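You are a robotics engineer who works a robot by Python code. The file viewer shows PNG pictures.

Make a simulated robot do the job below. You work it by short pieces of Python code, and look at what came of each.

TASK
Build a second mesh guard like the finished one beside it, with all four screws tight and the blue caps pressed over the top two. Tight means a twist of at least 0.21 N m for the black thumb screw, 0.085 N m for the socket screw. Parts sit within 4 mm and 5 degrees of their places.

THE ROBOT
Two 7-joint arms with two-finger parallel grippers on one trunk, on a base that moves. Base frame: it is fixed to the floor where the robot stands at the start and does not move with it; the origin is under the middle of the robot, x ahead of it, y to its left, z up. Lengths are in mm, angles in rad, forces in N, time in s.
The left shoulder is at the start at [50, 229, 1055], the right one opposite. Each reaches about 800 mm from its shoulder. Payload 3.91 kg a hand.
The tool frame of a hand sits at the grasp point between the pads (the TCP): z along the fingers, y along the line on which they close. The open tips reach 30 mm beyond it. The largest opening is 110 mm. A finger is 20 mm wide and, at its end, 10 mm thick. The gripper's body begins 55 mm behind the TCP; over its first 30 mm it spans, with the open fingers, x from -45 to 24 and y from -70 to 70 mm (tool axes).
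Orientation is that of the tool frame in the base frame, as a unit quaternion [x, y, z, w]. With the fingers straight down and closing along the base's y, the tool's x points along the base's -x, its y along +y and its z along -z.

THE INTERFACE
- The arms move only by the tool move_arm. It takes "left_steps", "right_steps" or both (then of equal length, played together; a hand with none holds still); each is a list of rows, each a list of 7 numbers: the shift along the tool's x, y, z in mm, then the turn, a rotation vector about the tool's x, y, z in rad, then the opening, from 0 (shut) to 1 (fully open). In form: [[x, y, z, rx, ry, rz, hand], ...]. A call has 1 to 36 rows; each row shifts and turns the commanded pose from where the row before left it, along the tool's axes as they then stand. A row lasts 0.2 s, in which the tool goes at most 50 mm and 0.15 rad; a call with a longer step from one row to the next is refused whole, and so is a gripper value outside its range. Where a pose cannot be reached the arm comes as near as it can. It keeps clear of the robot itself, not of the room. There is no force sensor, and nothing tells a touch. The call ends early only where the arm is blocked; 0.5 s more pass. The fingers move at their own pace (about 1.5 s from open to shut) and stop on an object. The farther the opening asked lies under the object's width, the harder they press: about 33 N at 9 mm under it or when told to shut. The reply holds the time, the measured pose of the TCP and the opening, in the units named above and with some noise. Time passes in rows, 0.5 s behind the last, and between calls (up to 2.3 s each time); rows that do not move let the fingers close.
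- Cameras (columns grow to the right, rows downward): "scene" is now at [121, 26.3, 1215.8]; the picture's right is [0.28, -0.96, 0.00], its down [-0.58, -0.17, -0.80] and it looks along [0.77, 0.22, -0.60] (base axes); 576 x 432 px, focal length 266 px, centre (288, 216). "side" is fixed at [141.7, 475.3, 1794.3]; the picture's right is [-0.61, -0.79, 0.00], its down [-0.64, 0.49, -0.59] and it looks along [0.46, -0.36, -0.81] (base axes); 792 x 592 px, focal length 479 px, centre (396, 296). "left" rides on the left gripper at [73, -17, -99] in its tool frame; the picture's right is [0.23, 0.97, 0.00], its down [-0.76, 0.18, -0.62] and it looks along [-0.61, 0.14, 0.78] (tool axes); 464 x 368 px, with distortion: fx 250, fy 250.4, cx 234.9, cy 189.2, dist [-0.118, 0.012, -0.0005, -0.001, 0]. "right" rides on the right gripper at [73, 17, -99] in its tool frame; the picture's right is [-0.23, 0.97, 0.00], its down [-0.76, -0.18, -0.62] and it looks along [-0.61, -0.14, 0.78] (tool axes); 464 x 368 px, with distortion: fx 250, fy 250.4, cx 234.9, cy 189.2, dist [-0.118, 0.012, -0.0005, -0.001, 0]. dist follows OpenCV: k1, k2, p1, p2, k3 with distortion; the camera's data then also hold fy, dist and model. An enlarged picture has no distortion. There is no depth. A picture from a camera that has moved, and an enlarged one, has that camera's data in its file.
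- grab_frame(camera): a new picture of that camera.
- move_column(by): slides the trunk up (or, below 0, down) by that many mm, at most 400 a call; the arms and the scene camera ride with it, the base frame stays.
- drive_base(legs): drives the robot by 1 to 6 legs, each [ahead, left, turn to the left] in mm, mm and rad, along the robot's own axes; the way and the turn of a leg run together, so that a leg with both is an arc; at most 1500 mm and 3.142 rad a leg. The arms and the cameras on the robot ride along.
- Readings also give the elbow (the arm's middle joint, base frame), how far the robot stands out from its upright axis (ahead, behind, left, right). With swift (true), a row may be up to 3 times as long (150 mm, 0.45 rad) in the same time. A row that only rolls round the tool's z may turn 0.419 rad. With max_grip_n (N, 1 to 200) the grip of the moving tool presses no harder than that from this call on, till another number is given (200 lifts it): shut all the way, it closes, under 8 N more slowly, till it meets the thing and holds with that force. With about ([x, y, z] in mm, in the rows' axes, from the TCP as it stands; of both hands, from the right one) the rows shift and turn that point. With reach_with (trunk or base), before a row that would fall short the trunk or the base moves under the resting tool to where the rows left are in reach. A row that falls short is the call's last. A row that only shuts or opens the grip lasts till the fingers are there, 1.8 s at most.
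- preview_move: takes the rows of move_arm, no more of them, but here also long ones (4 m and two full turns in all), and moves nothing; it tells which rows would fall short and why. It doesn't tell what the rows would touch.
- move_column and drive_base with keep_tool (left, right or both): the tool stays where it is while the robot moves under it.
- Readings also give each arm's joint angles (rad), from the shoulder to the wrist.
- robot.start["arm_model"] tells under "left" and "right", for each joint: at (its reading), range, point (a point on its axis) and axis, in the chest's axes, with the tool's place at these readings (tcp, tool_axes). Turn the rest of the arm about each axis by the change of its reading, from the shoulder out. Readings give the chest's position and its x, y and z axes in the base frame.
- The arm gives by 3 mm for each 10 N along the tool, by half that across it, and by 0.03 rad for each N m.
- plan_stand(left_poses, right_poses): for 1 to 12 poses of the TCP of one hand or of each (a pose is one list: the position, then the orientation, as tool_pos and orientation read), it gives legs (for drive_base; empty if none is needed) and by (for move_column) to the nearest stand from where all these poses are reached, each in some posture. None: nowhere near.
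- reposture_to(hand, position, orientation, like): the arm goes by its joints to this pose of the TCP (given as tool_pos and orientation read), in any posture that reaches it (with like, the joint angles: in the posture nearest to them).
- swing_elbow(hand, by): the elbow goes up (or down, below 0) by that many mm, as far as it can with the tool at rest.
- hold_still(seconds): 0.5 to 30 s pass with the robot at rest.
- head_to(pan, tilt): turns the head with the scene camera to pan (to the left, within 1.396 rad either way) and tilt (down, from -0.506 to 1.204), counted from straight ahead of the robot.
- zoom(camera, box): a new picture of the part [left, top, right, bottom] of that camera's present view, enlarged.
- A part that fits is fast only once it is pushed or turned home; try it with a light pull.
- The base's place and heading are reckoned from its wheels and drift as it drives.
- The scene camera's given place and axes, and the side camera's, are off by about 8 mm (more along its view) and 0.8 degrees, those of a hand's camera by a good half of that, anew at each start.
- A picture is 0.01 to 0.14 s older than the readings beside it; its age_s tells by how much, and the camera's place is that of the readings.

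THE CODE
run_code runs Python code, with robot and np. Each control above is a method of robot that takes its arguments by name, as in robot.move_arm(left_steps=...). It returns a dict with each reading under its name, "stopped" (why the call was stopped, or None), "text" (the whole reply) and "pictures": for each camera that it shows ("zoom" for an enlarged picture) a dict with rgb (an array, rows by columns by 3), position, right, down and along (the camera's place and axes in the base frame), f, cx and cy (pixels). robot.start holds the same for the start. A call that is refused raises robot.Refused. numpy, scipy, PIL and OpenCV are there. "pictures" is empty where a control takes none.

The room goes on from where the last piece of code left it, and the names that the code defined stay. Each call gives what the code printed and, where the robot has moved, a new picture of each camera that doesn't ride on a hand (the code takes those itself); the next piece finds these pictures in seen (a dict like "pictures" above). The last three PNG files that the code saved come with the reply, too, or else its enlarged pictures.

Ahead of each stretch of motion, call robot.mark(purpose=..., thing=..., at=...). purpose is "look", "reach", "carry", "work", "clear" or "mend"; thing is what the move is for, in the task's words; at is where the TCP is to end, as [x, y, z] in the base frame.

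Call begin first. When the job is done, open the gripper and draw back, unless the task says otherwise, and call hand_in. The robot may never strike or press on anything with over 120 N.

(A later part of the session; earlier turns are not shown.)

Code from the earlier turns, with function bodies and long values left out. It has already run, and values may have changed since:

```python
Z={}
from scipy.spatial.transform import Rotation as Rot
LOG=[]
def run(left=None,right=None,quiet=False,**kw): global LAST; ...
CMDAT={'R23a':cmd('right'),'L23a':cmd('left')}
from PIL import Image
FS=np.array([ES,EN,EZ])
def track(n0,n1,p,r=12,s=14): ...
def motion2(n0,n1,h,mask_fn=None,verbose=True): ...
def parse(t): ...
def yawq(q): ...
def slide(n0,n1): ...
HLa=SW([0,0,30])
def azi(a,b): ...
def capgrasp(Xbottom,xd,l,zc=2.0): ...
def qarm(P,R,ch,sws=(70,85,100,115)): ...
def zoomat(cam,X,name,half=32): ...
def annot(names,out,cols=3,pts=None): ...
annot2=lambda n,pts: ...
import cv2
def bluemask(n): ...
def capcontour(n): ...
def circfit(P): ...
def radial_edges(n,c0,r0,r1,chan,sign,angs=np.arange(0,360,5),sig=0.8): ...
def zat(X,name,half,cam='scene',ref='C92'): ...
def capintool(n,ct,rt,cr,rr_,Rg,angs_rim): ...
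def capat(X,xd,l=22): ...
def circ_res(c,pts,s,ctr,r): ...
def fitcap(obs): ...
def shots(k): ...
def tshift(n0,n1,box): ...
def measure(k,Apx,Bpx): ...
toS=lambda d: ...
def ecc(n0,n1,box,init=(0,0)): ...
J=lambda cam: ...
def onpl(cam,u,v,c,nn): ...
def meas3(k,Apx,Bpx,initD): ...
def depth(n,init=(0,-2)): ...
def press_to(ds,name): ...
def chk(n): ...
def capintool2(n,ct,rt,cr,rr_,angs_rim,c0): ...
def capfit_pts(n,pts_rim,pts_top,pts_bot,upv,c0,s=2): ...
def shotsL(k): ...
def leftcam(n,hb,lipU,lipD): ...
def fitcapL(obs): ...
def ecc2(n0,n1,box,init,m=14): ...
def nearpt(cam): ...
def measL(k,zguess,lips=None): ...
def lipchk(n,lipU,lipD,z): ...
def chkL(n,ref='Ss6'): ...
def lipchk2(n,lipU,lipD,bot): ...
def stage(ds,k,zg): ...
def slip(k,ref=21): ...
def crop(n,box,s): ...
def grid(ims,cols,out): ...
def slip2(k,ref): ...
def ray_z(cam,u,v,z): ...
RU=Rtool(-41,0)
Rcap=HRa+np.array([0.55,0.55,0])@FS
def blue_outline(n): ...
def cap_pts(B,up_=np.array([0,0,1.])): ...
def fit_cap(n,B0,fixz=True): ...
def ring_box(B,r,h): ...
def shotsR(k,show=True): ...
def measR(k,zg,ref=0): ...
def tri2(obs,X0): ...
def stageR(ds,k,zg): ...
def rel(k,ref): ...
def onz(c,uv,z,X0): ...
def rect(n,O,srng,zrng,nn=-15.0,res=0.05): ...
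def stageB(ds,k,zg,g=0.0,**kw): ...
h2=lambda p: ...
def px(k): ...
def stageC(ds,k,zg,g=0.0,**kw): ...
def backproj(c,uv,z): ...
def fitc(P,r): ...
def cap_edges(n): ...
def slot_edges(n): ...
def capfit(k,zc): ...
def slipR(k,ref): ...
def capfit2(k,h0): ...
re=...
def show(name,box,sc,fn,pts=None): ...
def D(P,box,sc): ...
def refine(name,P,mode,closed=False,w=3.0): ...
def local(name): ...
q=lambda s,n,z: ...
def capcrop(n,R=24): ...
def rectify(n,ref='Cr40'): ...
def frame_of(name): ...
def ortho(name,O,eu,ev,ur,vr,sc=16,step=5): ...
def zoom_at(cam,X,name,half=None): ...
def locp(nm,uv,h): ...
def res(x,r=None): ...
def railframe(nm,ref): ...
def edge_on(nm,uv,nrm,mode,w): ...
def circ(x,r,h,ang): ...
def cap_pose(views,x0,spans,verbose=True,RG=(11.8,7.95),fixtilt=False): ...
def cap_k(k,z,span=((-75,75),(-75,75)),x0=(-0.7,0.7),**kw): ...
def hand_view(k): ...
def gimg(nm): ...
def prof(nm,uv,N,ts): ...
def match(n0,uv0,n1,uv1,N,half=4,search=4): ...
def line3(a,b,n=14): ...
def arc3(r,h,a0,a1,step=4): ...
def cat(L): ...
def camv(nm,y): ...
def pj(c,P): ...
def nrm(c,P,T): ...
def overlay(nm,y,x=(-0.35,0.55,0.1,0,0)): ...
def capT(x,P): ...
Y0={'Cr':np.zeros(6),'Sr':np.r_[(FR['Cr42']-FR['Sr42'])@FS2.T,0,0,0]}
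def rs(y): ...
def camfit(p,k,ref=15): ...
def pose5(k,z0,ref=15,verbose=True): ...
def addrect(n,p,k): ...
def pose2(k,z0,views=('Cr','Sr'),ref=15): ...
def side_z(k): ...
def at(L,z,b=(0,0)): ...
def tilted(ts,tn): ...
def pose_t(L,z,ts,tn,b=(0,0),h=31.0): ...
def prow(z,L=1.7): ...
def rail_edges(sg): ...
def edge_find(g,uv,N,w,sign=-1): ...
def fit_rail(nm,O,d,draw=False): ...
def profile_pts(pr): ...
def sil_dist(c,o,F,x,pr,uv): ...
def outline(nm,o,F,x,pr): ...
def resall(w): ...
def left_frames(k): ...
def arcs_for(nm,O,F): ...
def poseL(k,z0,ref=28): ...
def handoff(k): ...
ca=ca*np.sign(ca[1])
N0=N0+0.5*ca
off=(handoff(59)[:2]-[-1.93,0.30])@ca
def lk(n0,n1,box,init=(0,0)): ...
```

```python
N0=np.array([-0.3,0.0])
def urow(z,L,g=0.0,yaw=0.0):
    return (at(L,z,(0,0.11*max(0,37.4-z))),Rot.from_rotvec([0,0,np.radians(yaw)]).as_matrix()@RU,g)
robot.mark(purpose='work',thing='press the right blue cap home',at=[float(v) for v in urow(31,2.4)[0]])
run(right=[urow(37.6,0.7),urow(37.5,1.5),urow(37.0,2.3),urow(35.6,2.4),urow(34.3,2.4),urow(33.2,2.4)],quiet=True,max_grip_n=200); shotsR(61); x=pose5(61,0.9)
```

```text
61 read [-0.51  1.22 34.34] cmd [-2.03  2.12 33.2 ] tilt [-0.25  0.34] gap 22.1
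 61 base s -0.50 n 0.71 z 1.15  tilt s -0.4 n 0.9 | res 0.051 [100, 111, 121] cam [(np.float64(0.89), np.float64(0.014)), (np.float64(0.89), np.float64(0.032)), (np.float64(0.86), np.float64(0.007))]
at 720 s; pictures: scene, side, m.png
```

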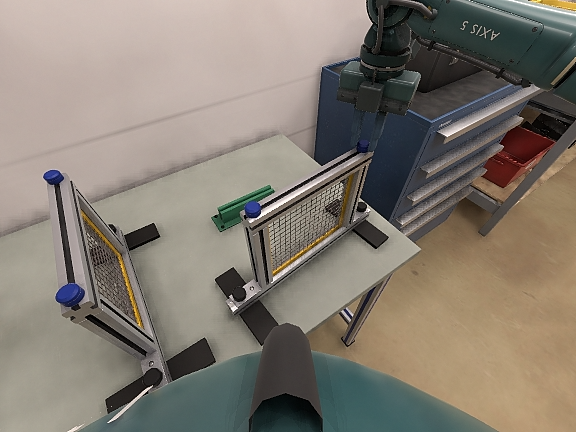

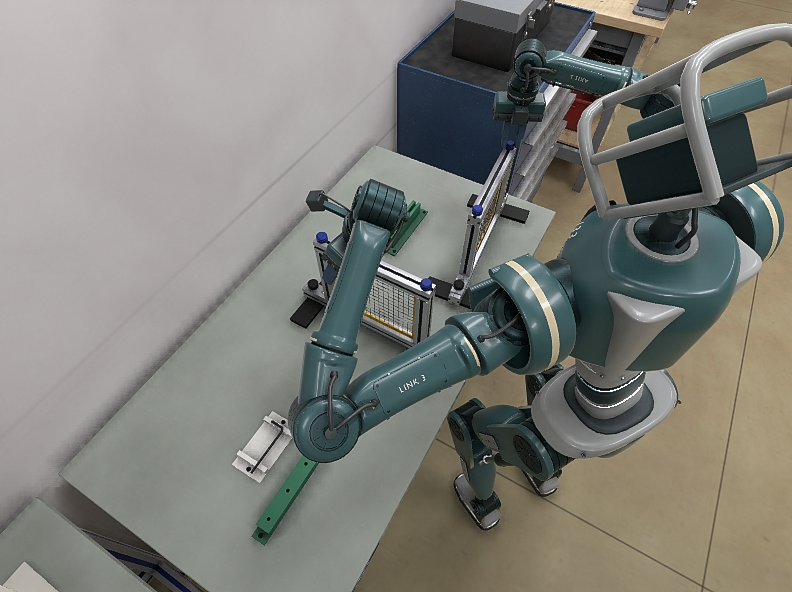

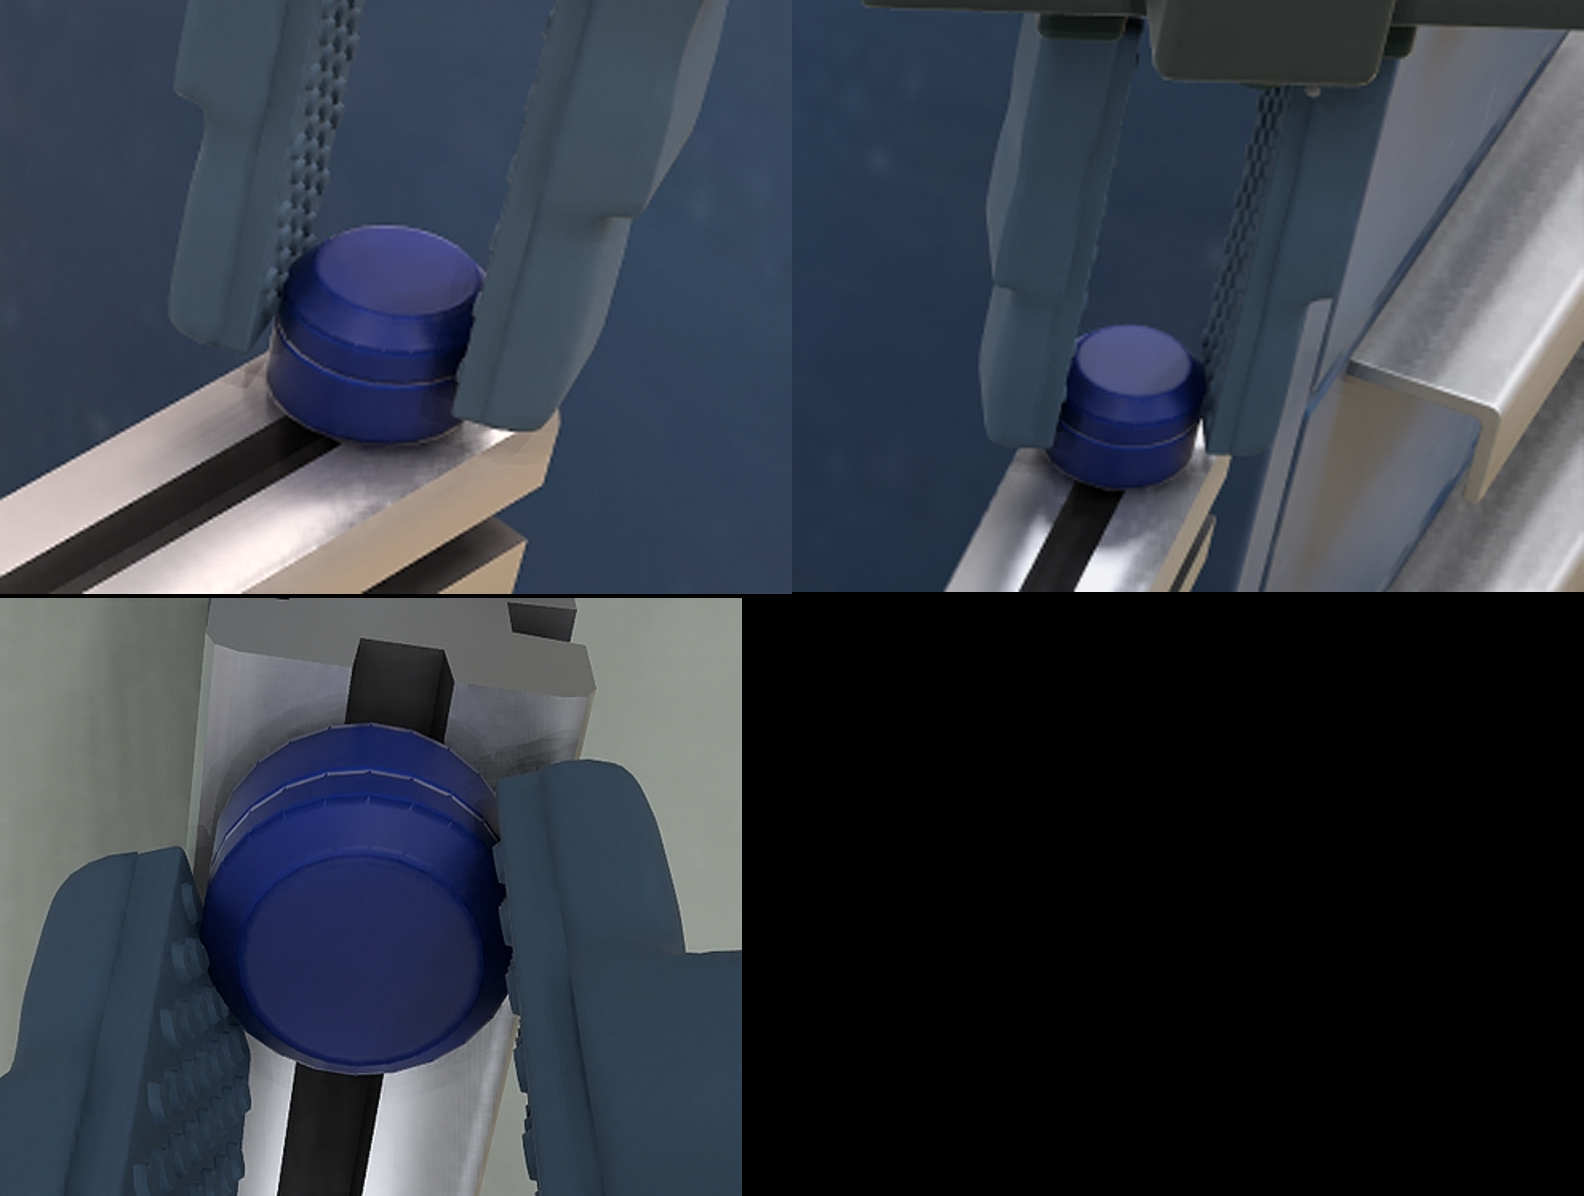

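```python
run(right=[urow(32.3,2.5),urow(31.4,2.6),urow(30.6,2.7)],quiet=True); shotsR(62); x=pose5(62,0.5)
```

```text
62 read [ 0.03  0.38 34.82] cmd [-2.24  2.61 30.6 ] tilt [-0.25  0.21] gap 22.1
 62 base s -0.41 n 0.90 z 0.55  tilt s -0.4 n 0.7 | res 0.043 [111, 110, 124] cam [(np.float64(0.89), np.float64(0.015)), (np.float64(0.87), np.float64(0.03)), (np.float64(0.87), np.float64(0.007))]
at 720 s; pictures: scene, side, m.png
```

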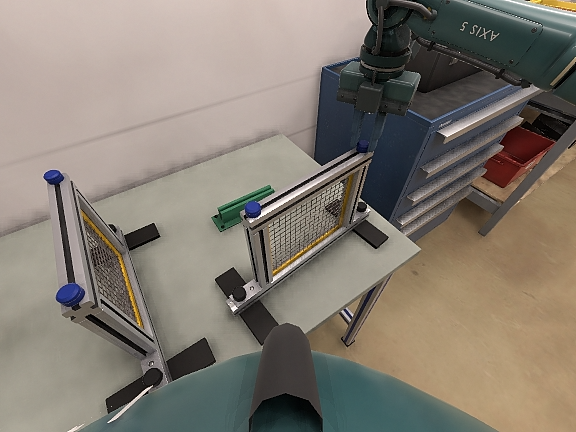

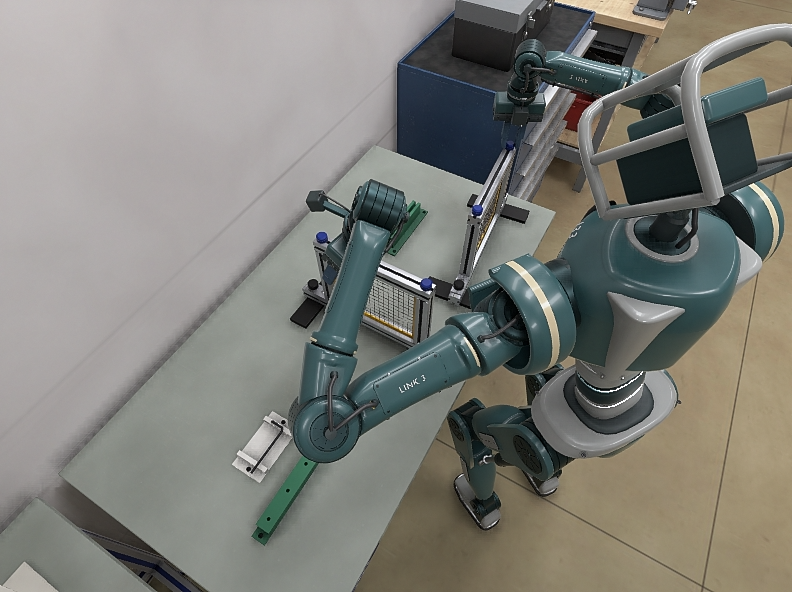

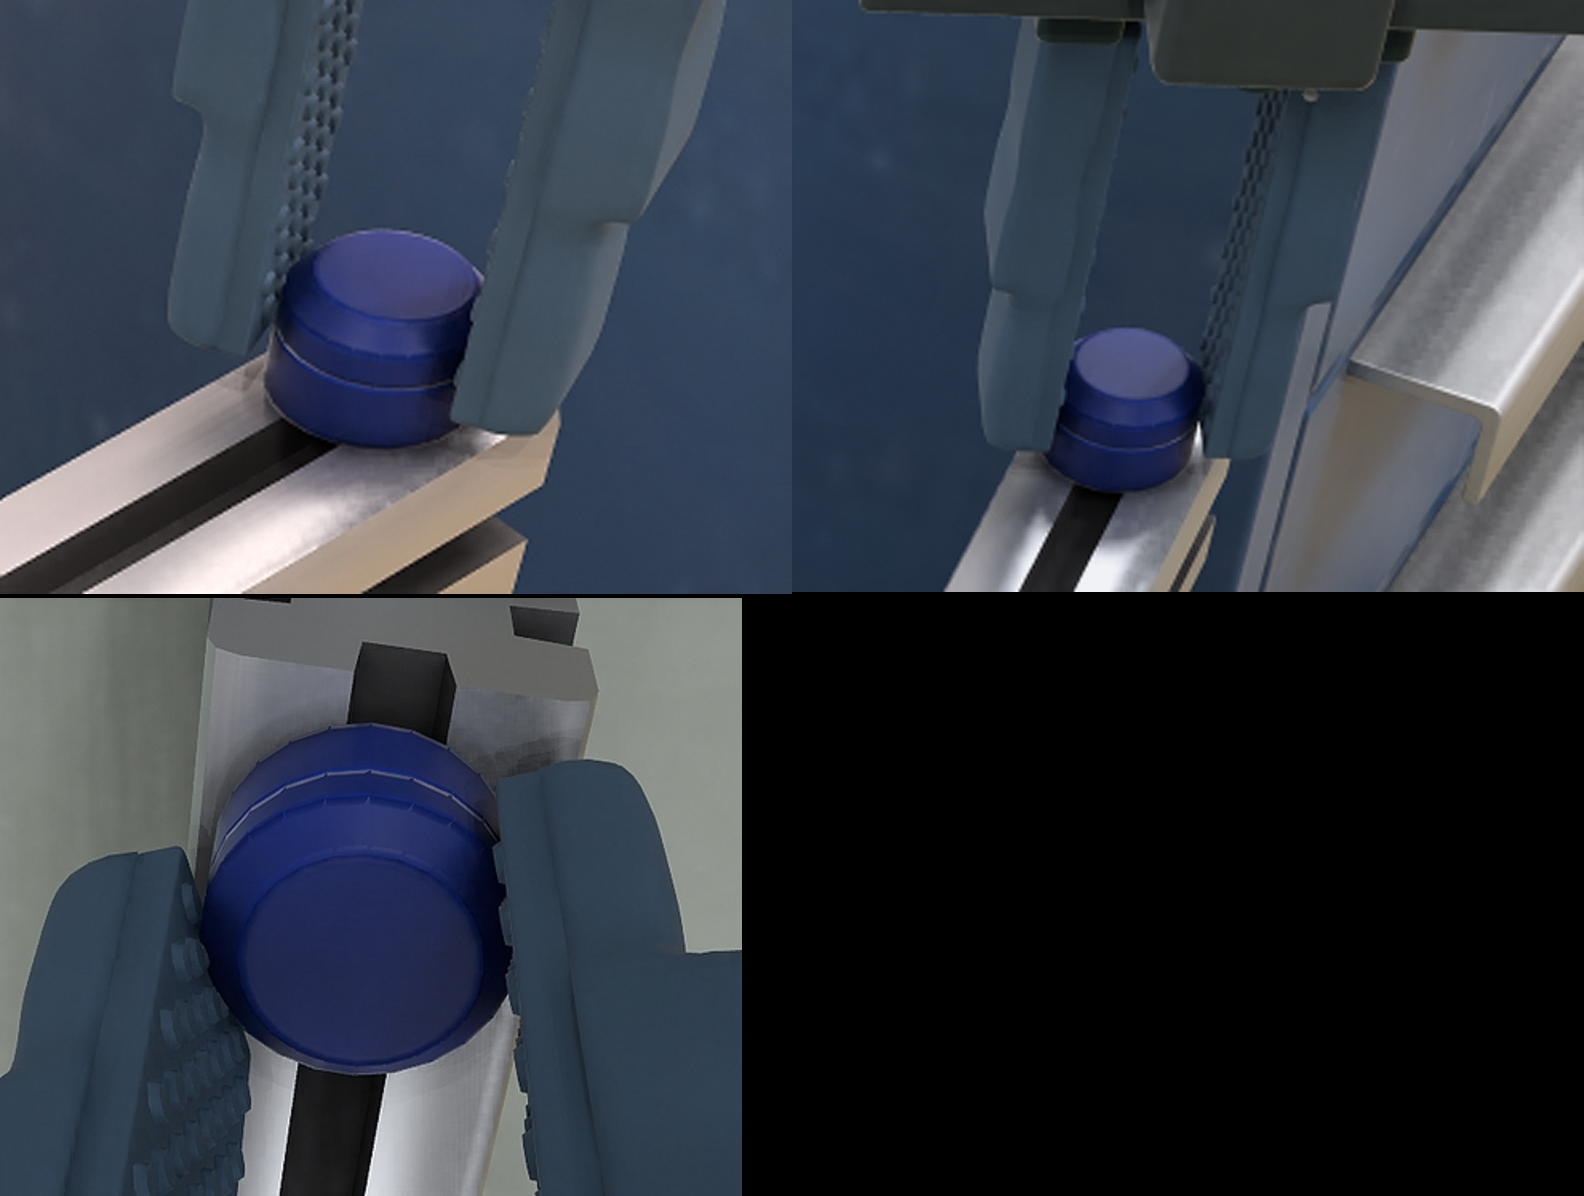

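```python
def r2(s,n,z,g=0.0,yaw=0.0): return (q(s,n+0.11*max(0,37.4-z),z),Rot.from_rotvec([0,0,np.radians(yaw)]).as_matrix()@RU,g)
run(right=[r2(-2.4,1.6,32.3),r2(-2.5,1.3,34.0),r2(-2.5,1.1,35.3)],quiet=True); shotsR(63); x=pose5(63,0.4)
```

```text
63 read [ 0.17  0.11 34.68] cmd [-2.5   1.33 35.3 ] tilt [-0.21  0.24] gap 22.1
 63 base s -0.24 n 0.53 z 0.46  tilt s -0.4 n 0.7 | res 0.044 [112, 113, 127] cam [(np.float64(0.88), np.float64(0.012)), (np.float64(0.89), np.float64(0.028)), (np.float64(0.88), np.float64(0.009))]
at 721 s; pictures: scene, side, m.png
```

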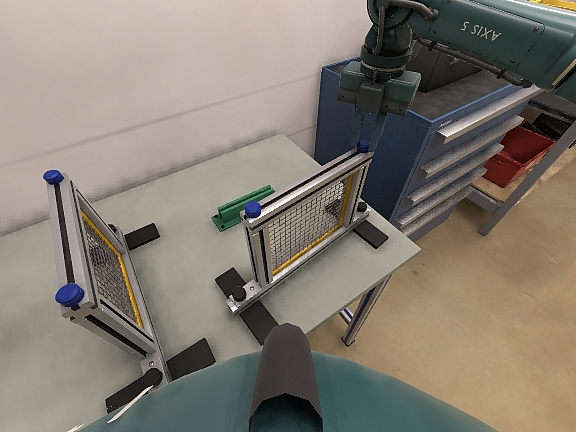

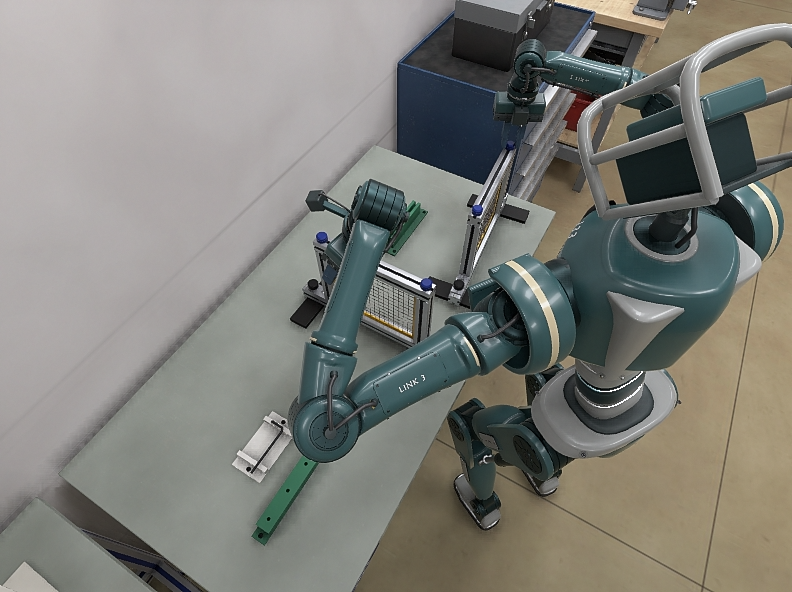

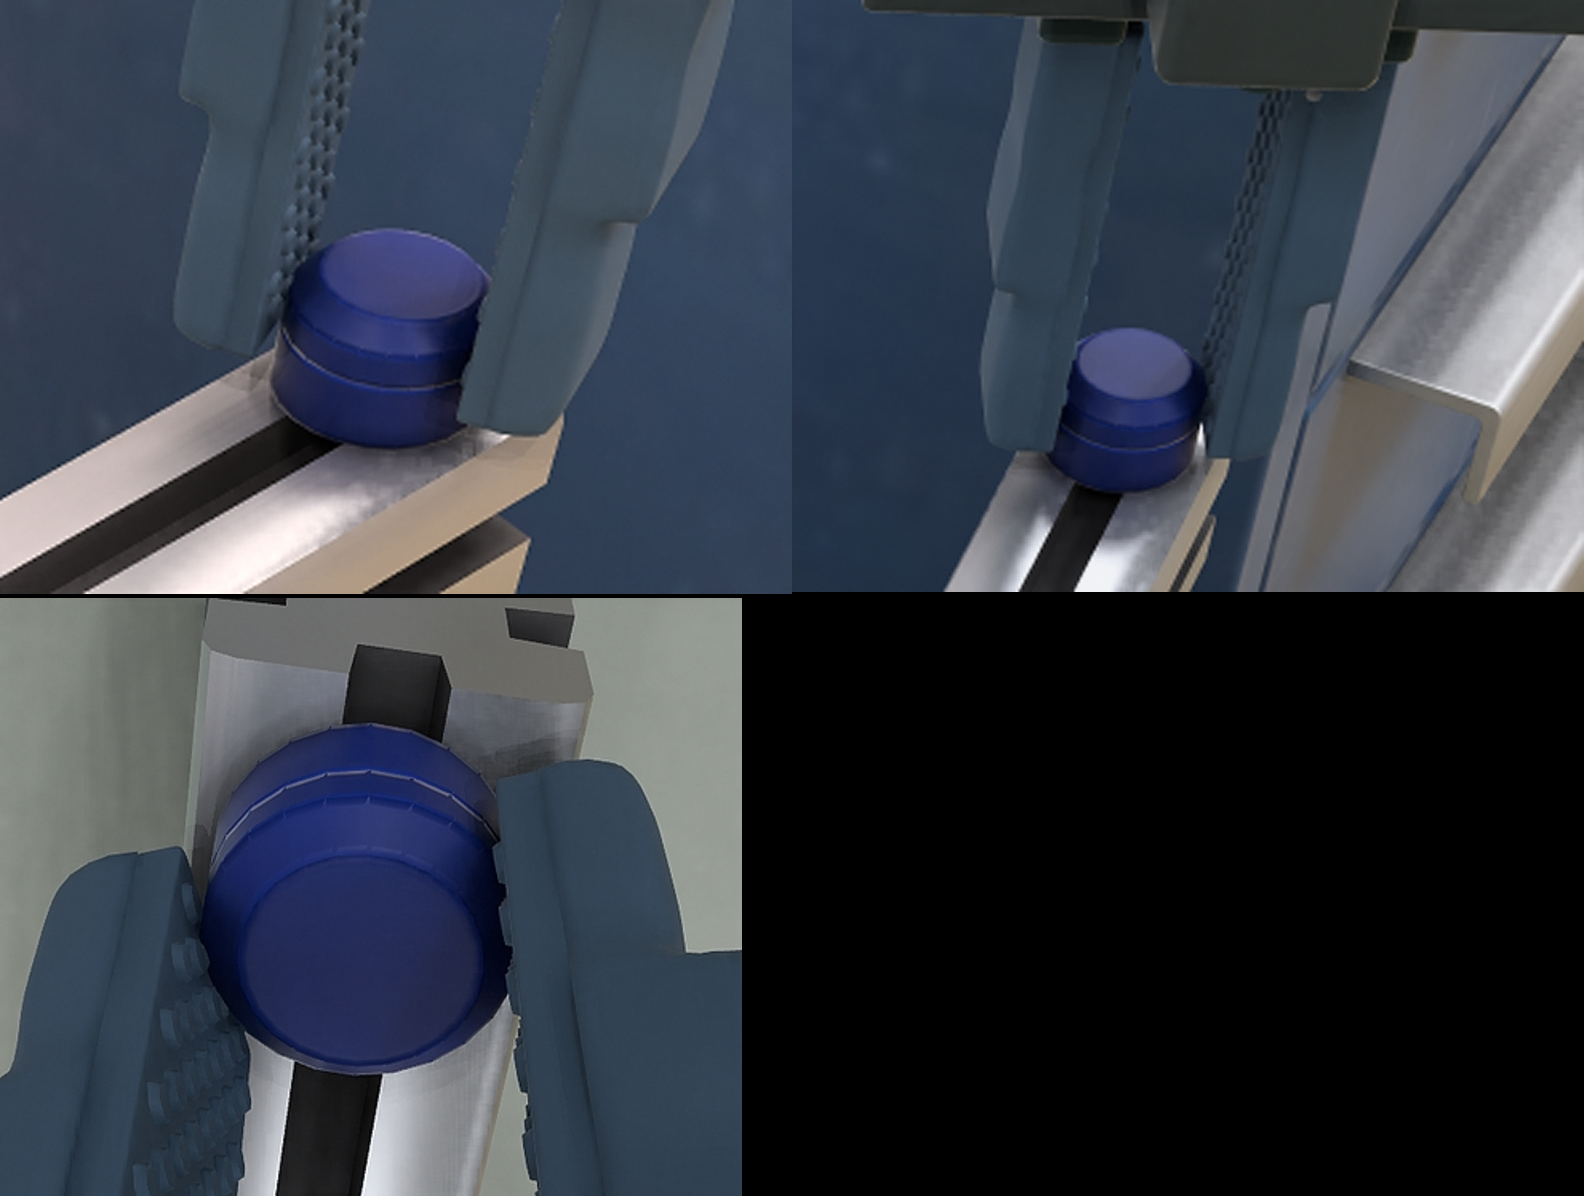

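```python
def r3(s,n,z,ts=-0.4,tn=0.7,g=0.0,yaw=0.0,h=31.0):
    Rd=tilted(ts,tn); P=q(s,n+0.11*max(0,37.4-z),z); v=np.array([0,0,h]); return (P-v+Rd@v,Rot.from_rotvec([0,0,np.radians(yaw)]).as_matrix()@Rd@RU,g)
run(right=[r3(-2.7,1.1,35.3,-0.2,0.35),r3(-2.9,1.1,35.3),r3(-3.3,1.1,35.3)],quiet=True); shotsR(64); x=pose5(64,0.4)
```

```text
64 read [-0.53 -1.02 34.62] cmd [-3.08  0.95 35.3 ] tilt [ 0.15 -0.47] gap 22.1
 64 base s -0.26 n 0.53 z 0.46  tilt s 0.0 n 0.0 | res 0.037 [112, 115, 127] cam [(np.float64(0.89), np.float64(0.01)), (np.float64(0.87), np.float64(0.032)), (np.float64(0.8), np.float64(0.008))]
at 722 s; pictures: scene, side, m.png
```

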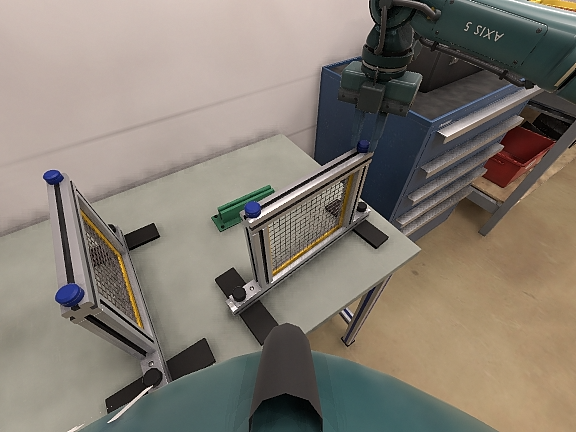

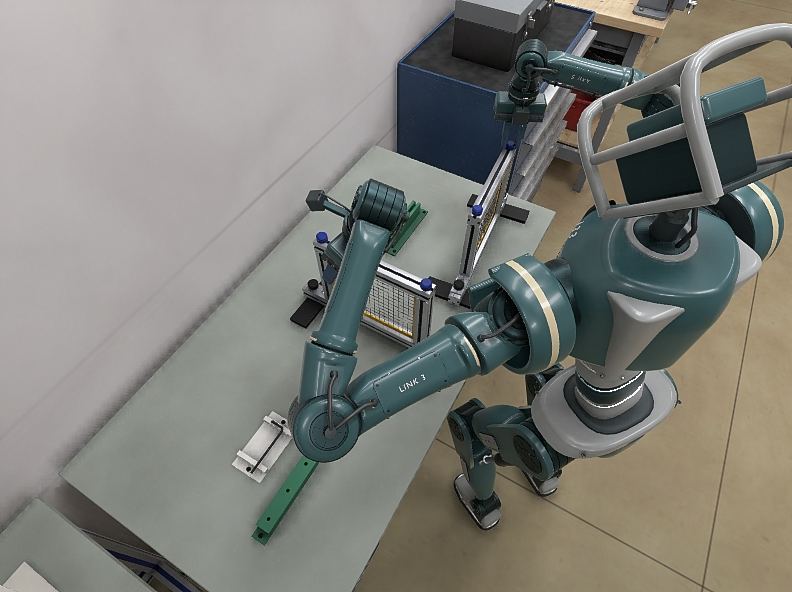

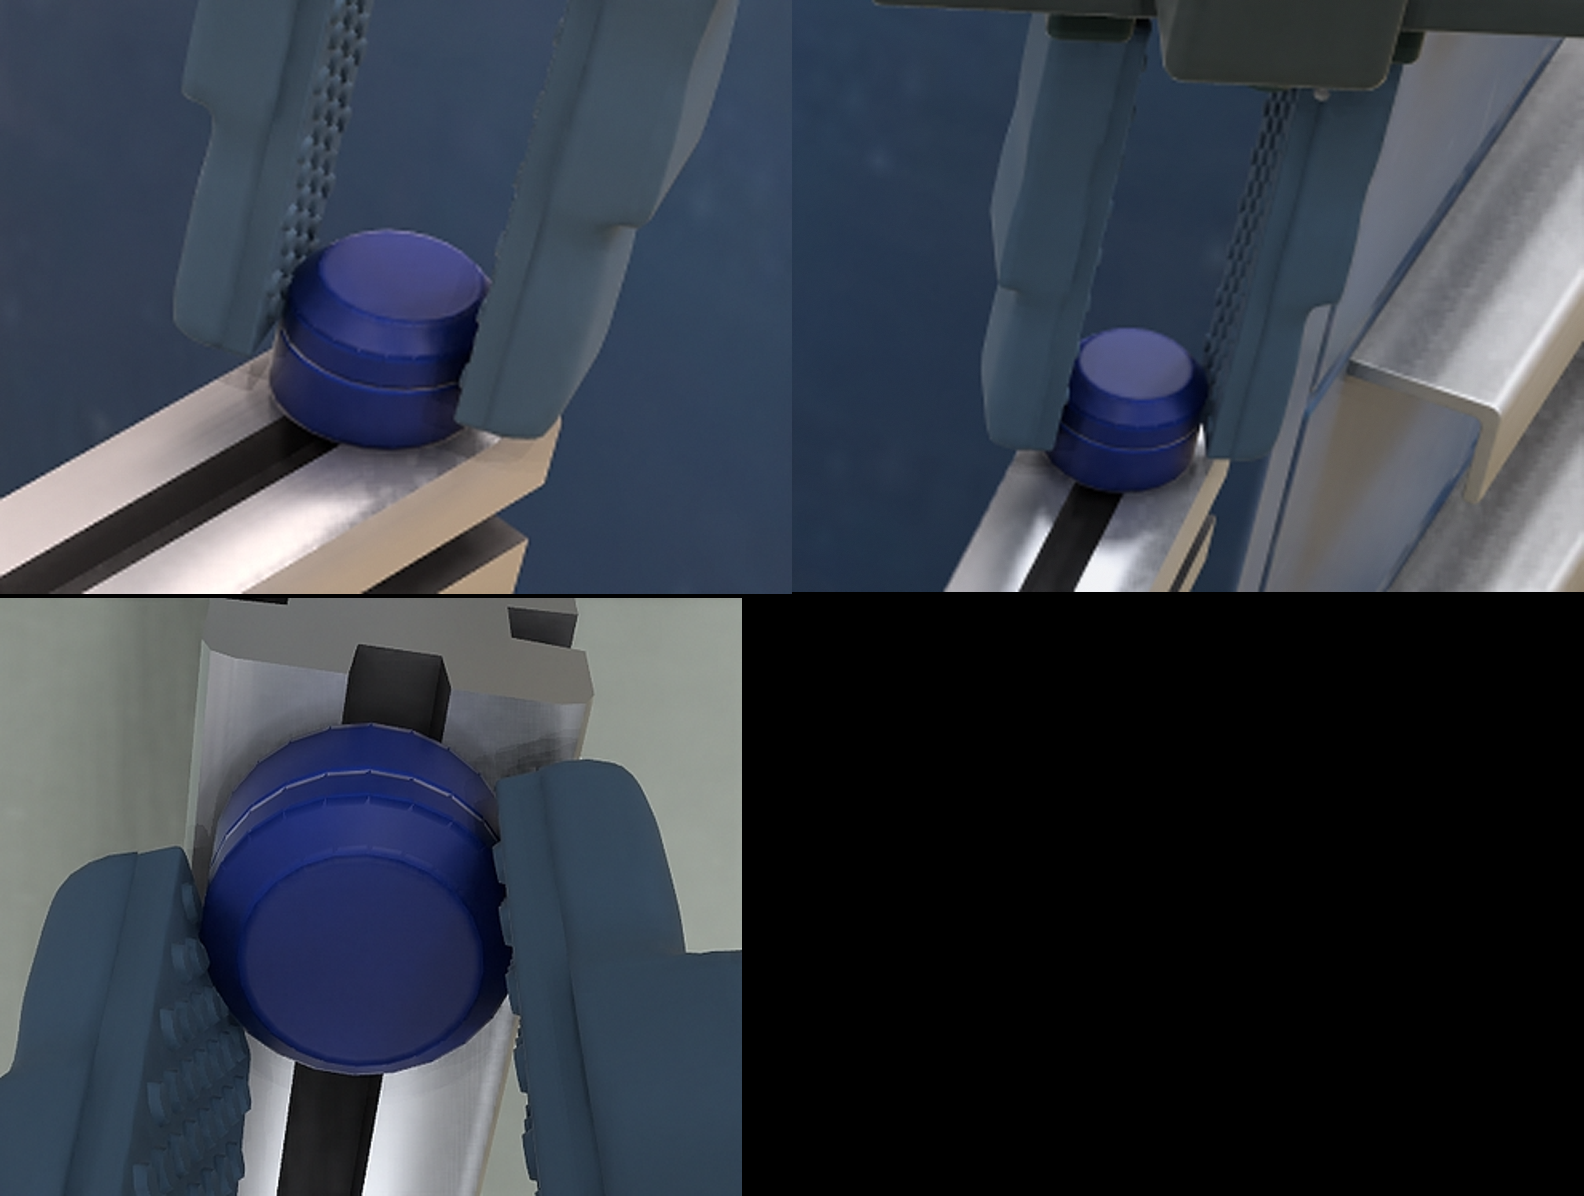

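```python
for k in (15,27,40,44,46,49,50,51,52,54,56,57,60,61,62,63,64):
    y=camfit('Sr',k)[0]; c=camv('Sr%d'%k,y); c0=camv('Sr15',Y0['Sr']); X=np.array([[10,-15,-15.]])
    print(k,'rail px in side view',(pj(c,X)-pj(c0,X))[0].round(2),'cabinet',lk('Sr15','Sr%d'%k,(600,300,760,480))[0])
a=Image.fromarray(Z['Sr57']['rgb']).crop((150,380,470,592)).resize((960,636),Image.BICUBIC); b=Image.fromarray(Z['Sr64']['rgb']).crop((150,380,470,592)).resize((960,636),Image.BICUBIC)
grid([a,b],2,'h2.png')
```

```text
15 rail px in side view [ 0.01 -0.02] cabinet [0. 0.]
27 rail px in side view [-0.31  0.37] cabinet [-0.    0.01]
40 rail px in side view [-0.08  0.05] cabinet [-0.    0.01]
44 rail px in side view [-0.08 -0.1 ] cabinet [0.02 0.02]
46 rail px in side view [-0.1  -0.31] cabinet [ 0.05 -0.01]
49 rail px in side view [-0.21 -0.65] cabinet [ 0.02 -0.  ]
50 rail px in side view [-0.12 -0.62] cabinet [ 0.02 -0.01]
51 rail px in side view [-0.1  -0.76] cabinet [0.02 0.02]
52 rail px in side view [-0.12 -0.82] cabinet [0.04 0.  ]
54 rail px in side view [-0.2 -0.7] cabinet [ 0.   -0.01]
56 rail px in side view [-0.12 -0.93] cabinet [ 0.05 -0.02]
57 rail px in side view [-0.12 -0.92] cabinet [ 0.06 -0.04]
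60 rail px in side view [-0.16 -0.75] cabinet [ 0.05 -0.02]
61 rail px in side view [-0.43 -0.29] cabinet [ 0.04 -0.03]
62 rail px in side view [-0.85  0.31] cabinet [0.02 0.01]
63 rail px in side view [-0.74  0.19] cabinet [ 0.05 -0.01]
64 rail px in side view [-0.69  0.06] cabinet [ 0.04 -0.02]
at 722 s; pictures: h2.png
```

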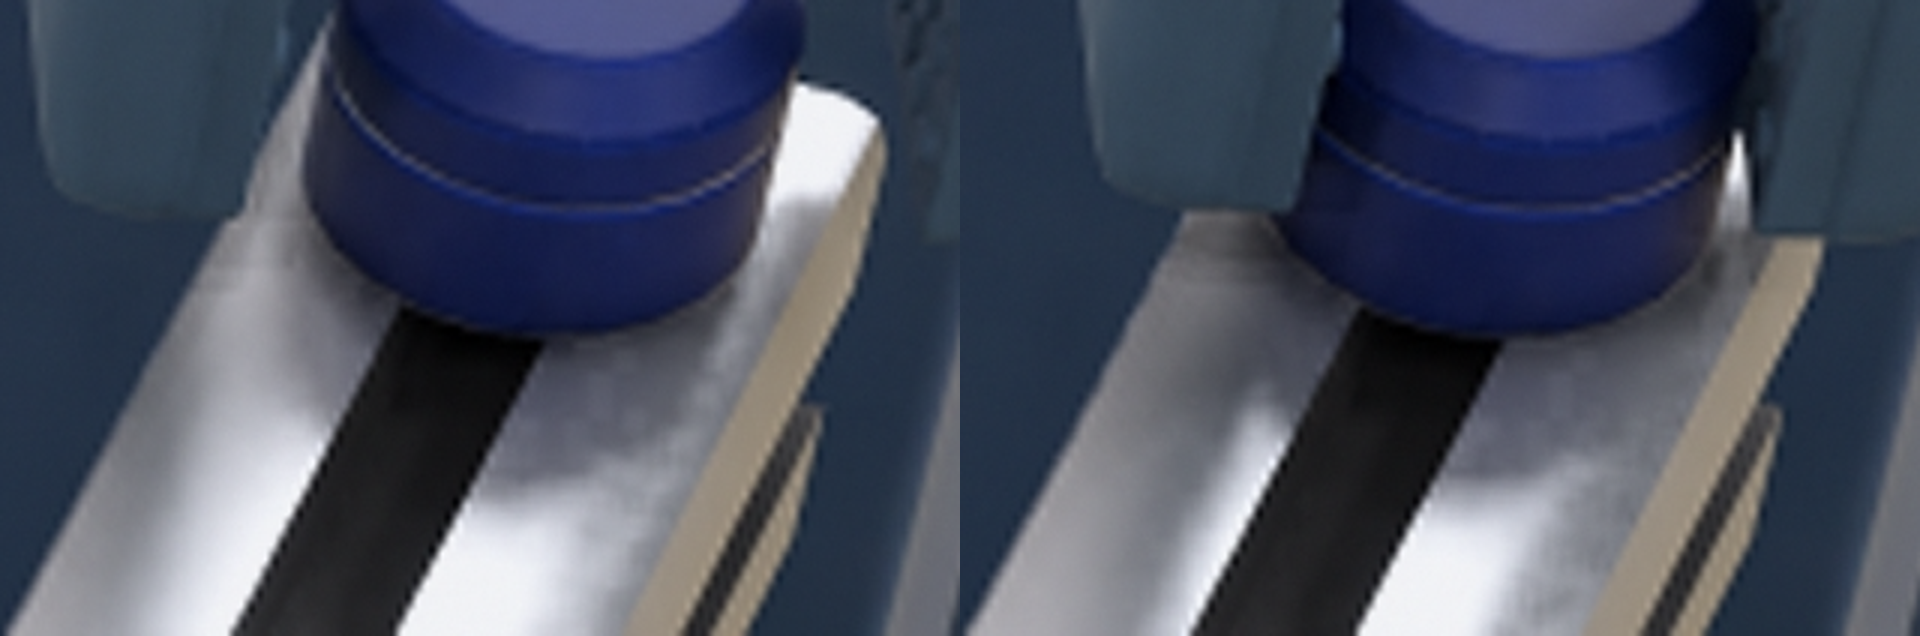

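```python
run(right=[r3(-2.7,0.9,36.0),r3(-2.2,0.75,36.6)],quiet=True); shotsR(65); x=pose5(65,0.4); print(handoff(13).round(2),handoff(14).round(2),handoff(65).round(2))
```

```text
65 read [-0.45 -1.05 34.68] cmd [-1.98  0.46 36.6 ] tilt [ 0.13 -0.52] gap 22.1
 65 base s -0.25 n 0.50 z 0.44  tilt s -0.1 n 0.1 | res 0.039 [111, 114, 126] cam [(np.float64(0.88), np.float64(0.011)), (np.float64(0.89), np.float64(0.03)), (np.float64(0.82), np.float64(0.009))]
[-2.66  0.09  5.45] [-2.61  0.07  5.54] [-2.48  0.36  7.97]
at 723 s; pictures: scene, side, m.png
```

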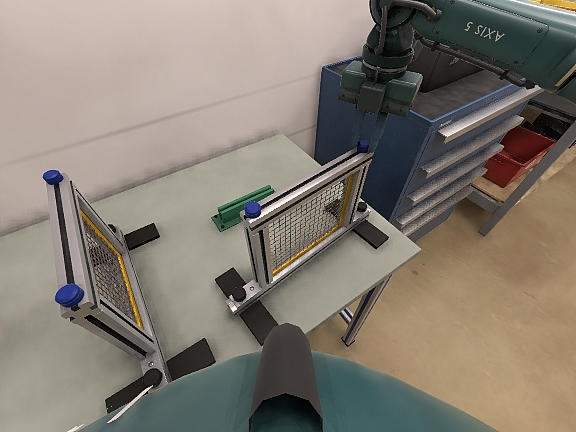

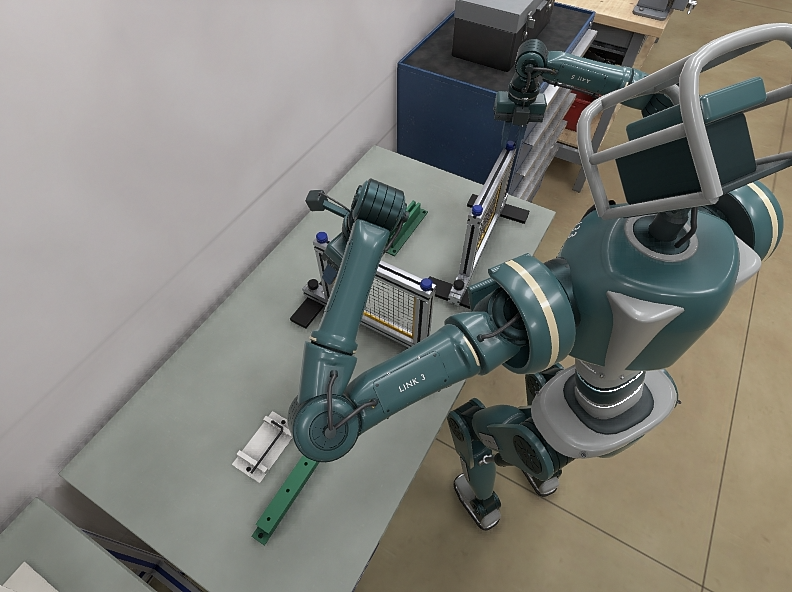

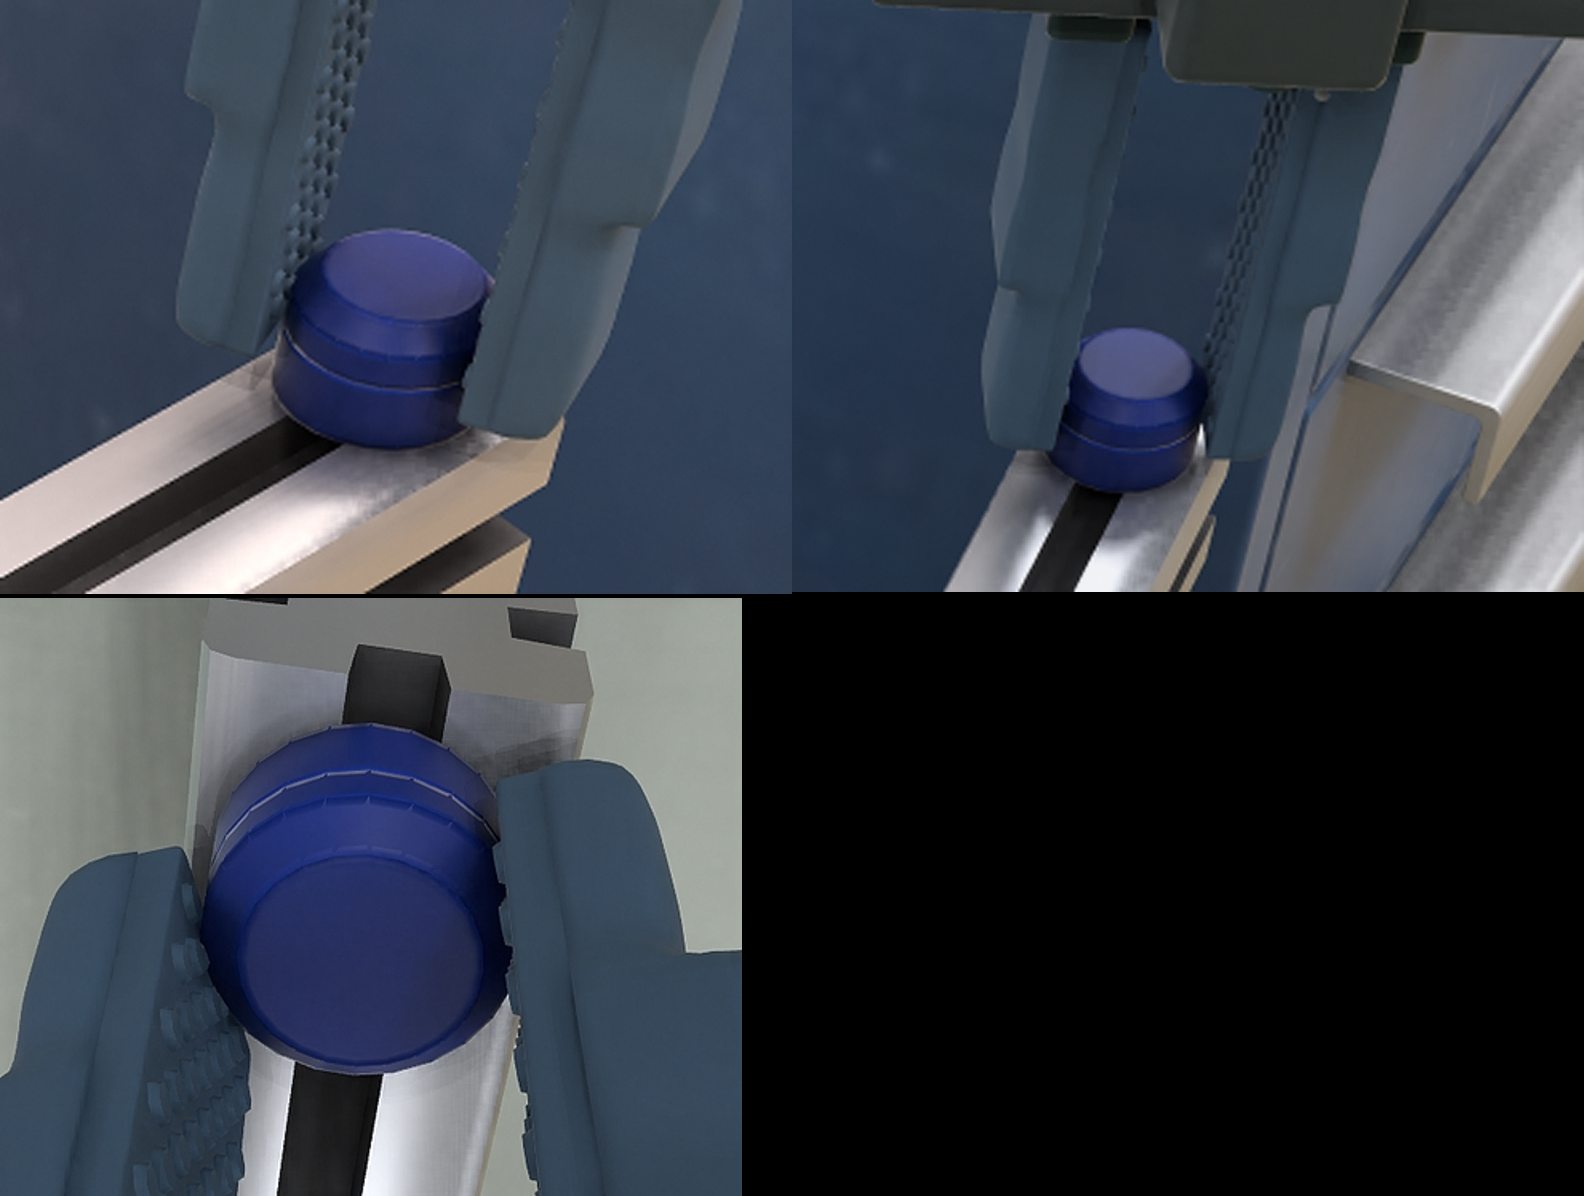

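```python
robot.mark(purpose='clear',thing='let go of the right blue cap',at=[float(v) for v in r3(-2.2,0.75,36.6)[0]])
run(right=[r3(-2.2,0.75,36.6,g=0.28)],quiet=True); shotsR(66); x=pose5(66,0.3); print(handoff(66).round(2))
```

```text
66 read [-2.81 -0.29 33.39] cmd [-1.98  0.46 36.6 ] tilt [ 0.13 -0.42] gap 31.1
 66 base s -0.24 n 0.61 z 0.22  tilt s 0.0 n -0.5 | res 0.129 [120, 114, 133] cam [(np.float64(0.99), np.float64(0.013)), (np.float64(0.89), np.float64(0.025)), (np.float64(0.8), np.float64(0.009))]
[-4.9   0.93  6.96]
at 723 s; pictures: scene, side, m.png
```

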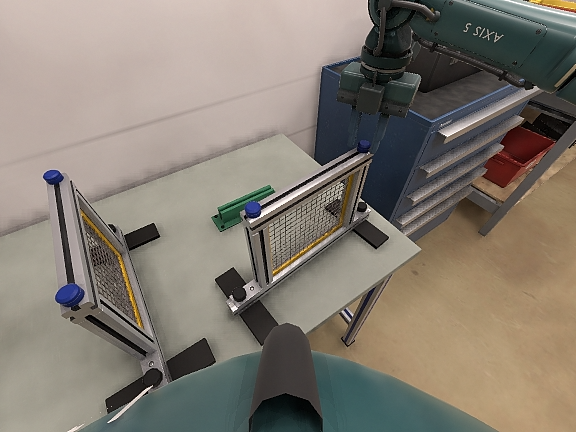

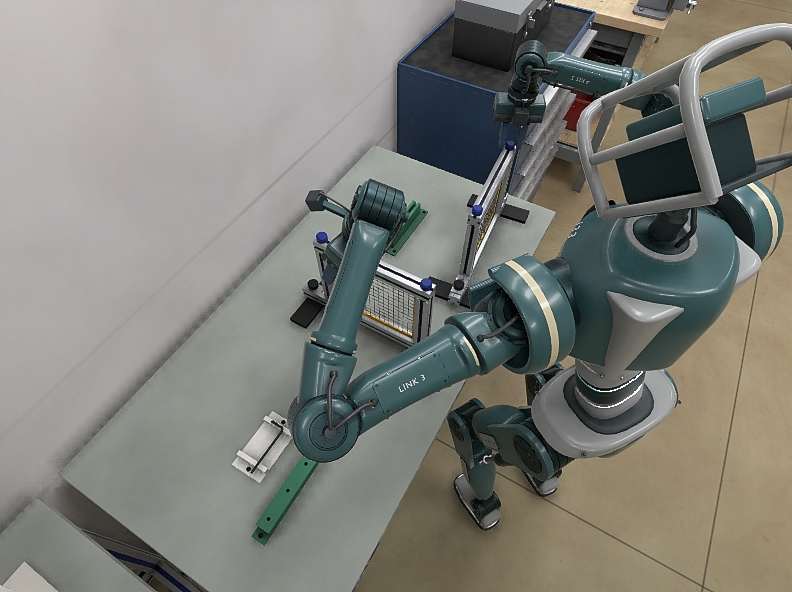

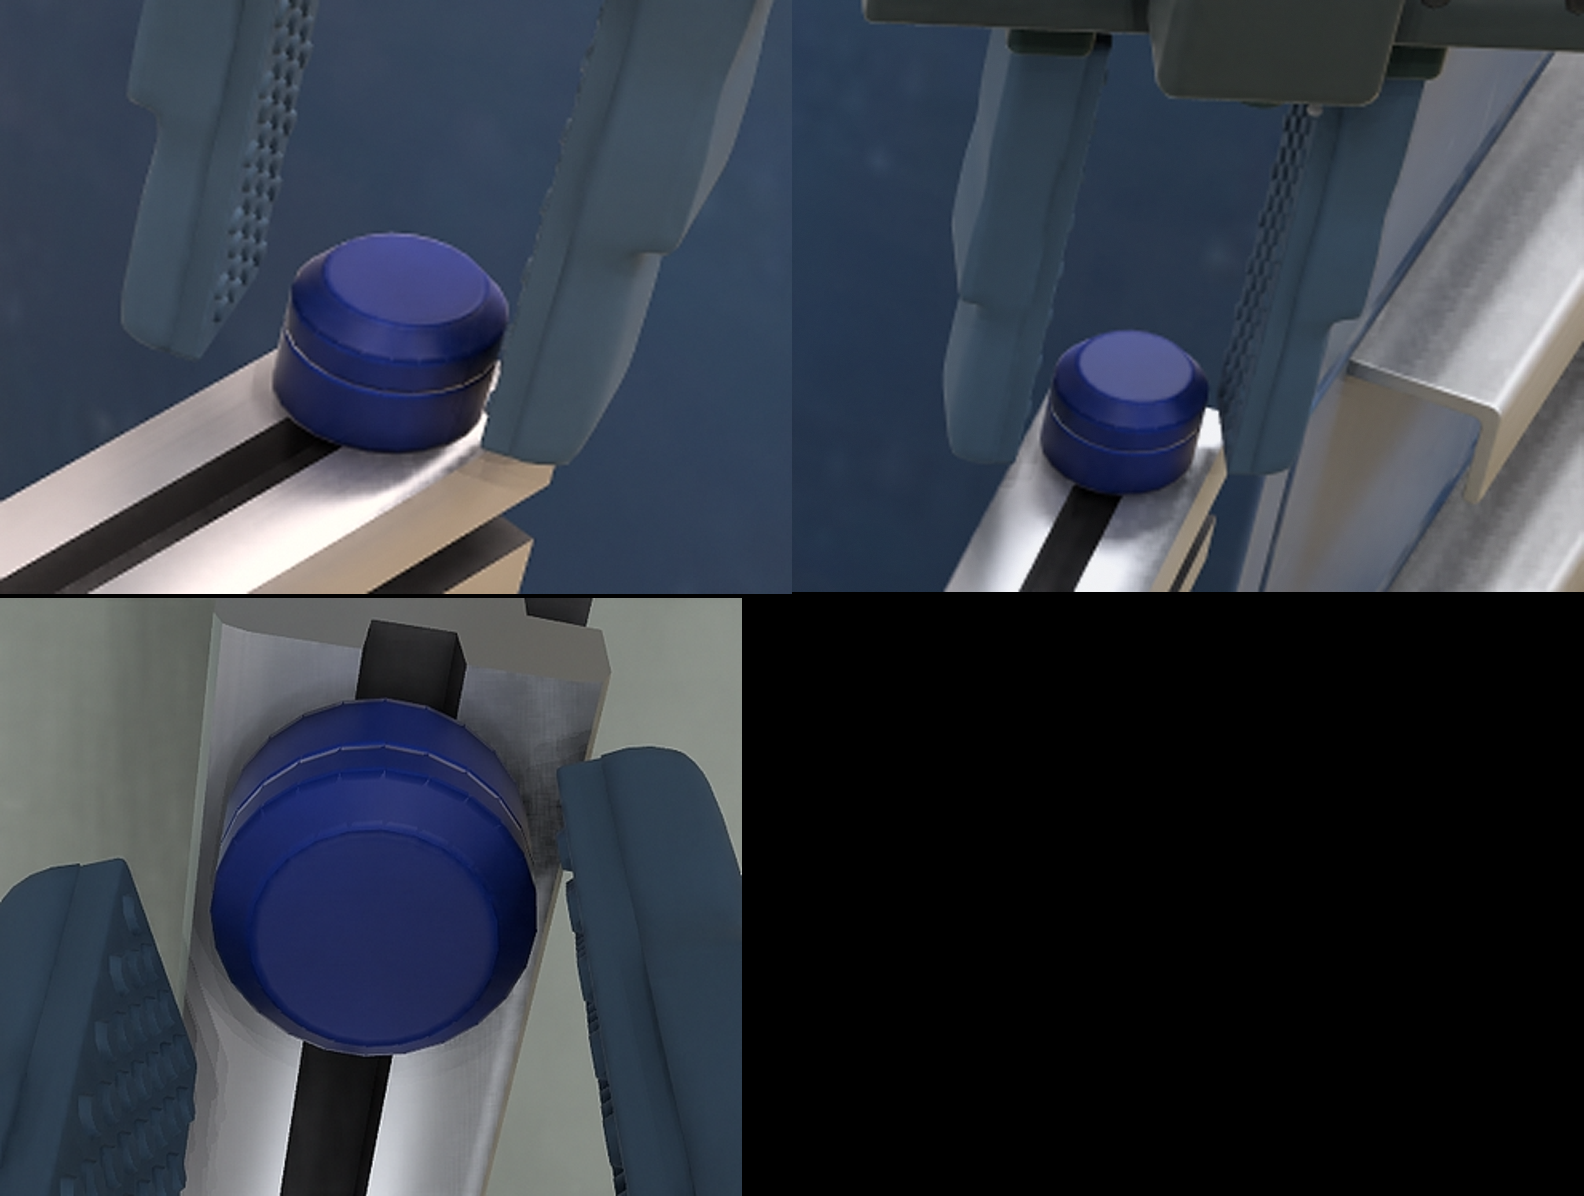

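```python
shotsR(67); x=pose5(67,0.2); px(67); px(15); px(56)
print([ (n,lk('Sr15',n,(300,380,390,470),(0,0))[0]) for n in ('Sr56','Sr66','Sr67')])
```

```text
67 read [-2.81 -0.29 33.39] cmd [-1.98  0.46 36.6 ] tilt [ 0.13 -0.42] gap 31.1
 67 base s -0.25 n 0.61 z 0.22  tilt s 0.0 n -0.4 | res 0.127 [121, 115, 132] cam [(np.float64(0.99), np.float64(0.013)), (np.float64(0.89), np.float64(0.025)), (np.float64(0.79), np.float64(0.01))]
  px 67 body [-6.1 22.1] tipL [-22.7  18.9] cap [-8.   8.5]
  px 15 body [-10.5  18.1] tipL [-19.8  15.3] cap [-7.6  8.4]
  px 56 body [ 6. 24.] tipL [ 11.7 -23.5] cap [-5.9  6. ]
[('Sr56', array([ 0.91, -2.48])), ('Sr66', array([-1.05,  0.11])), ('Sr67', array([-1.04,  0.1 ]))]
at 723 s; pictures: m.png
```

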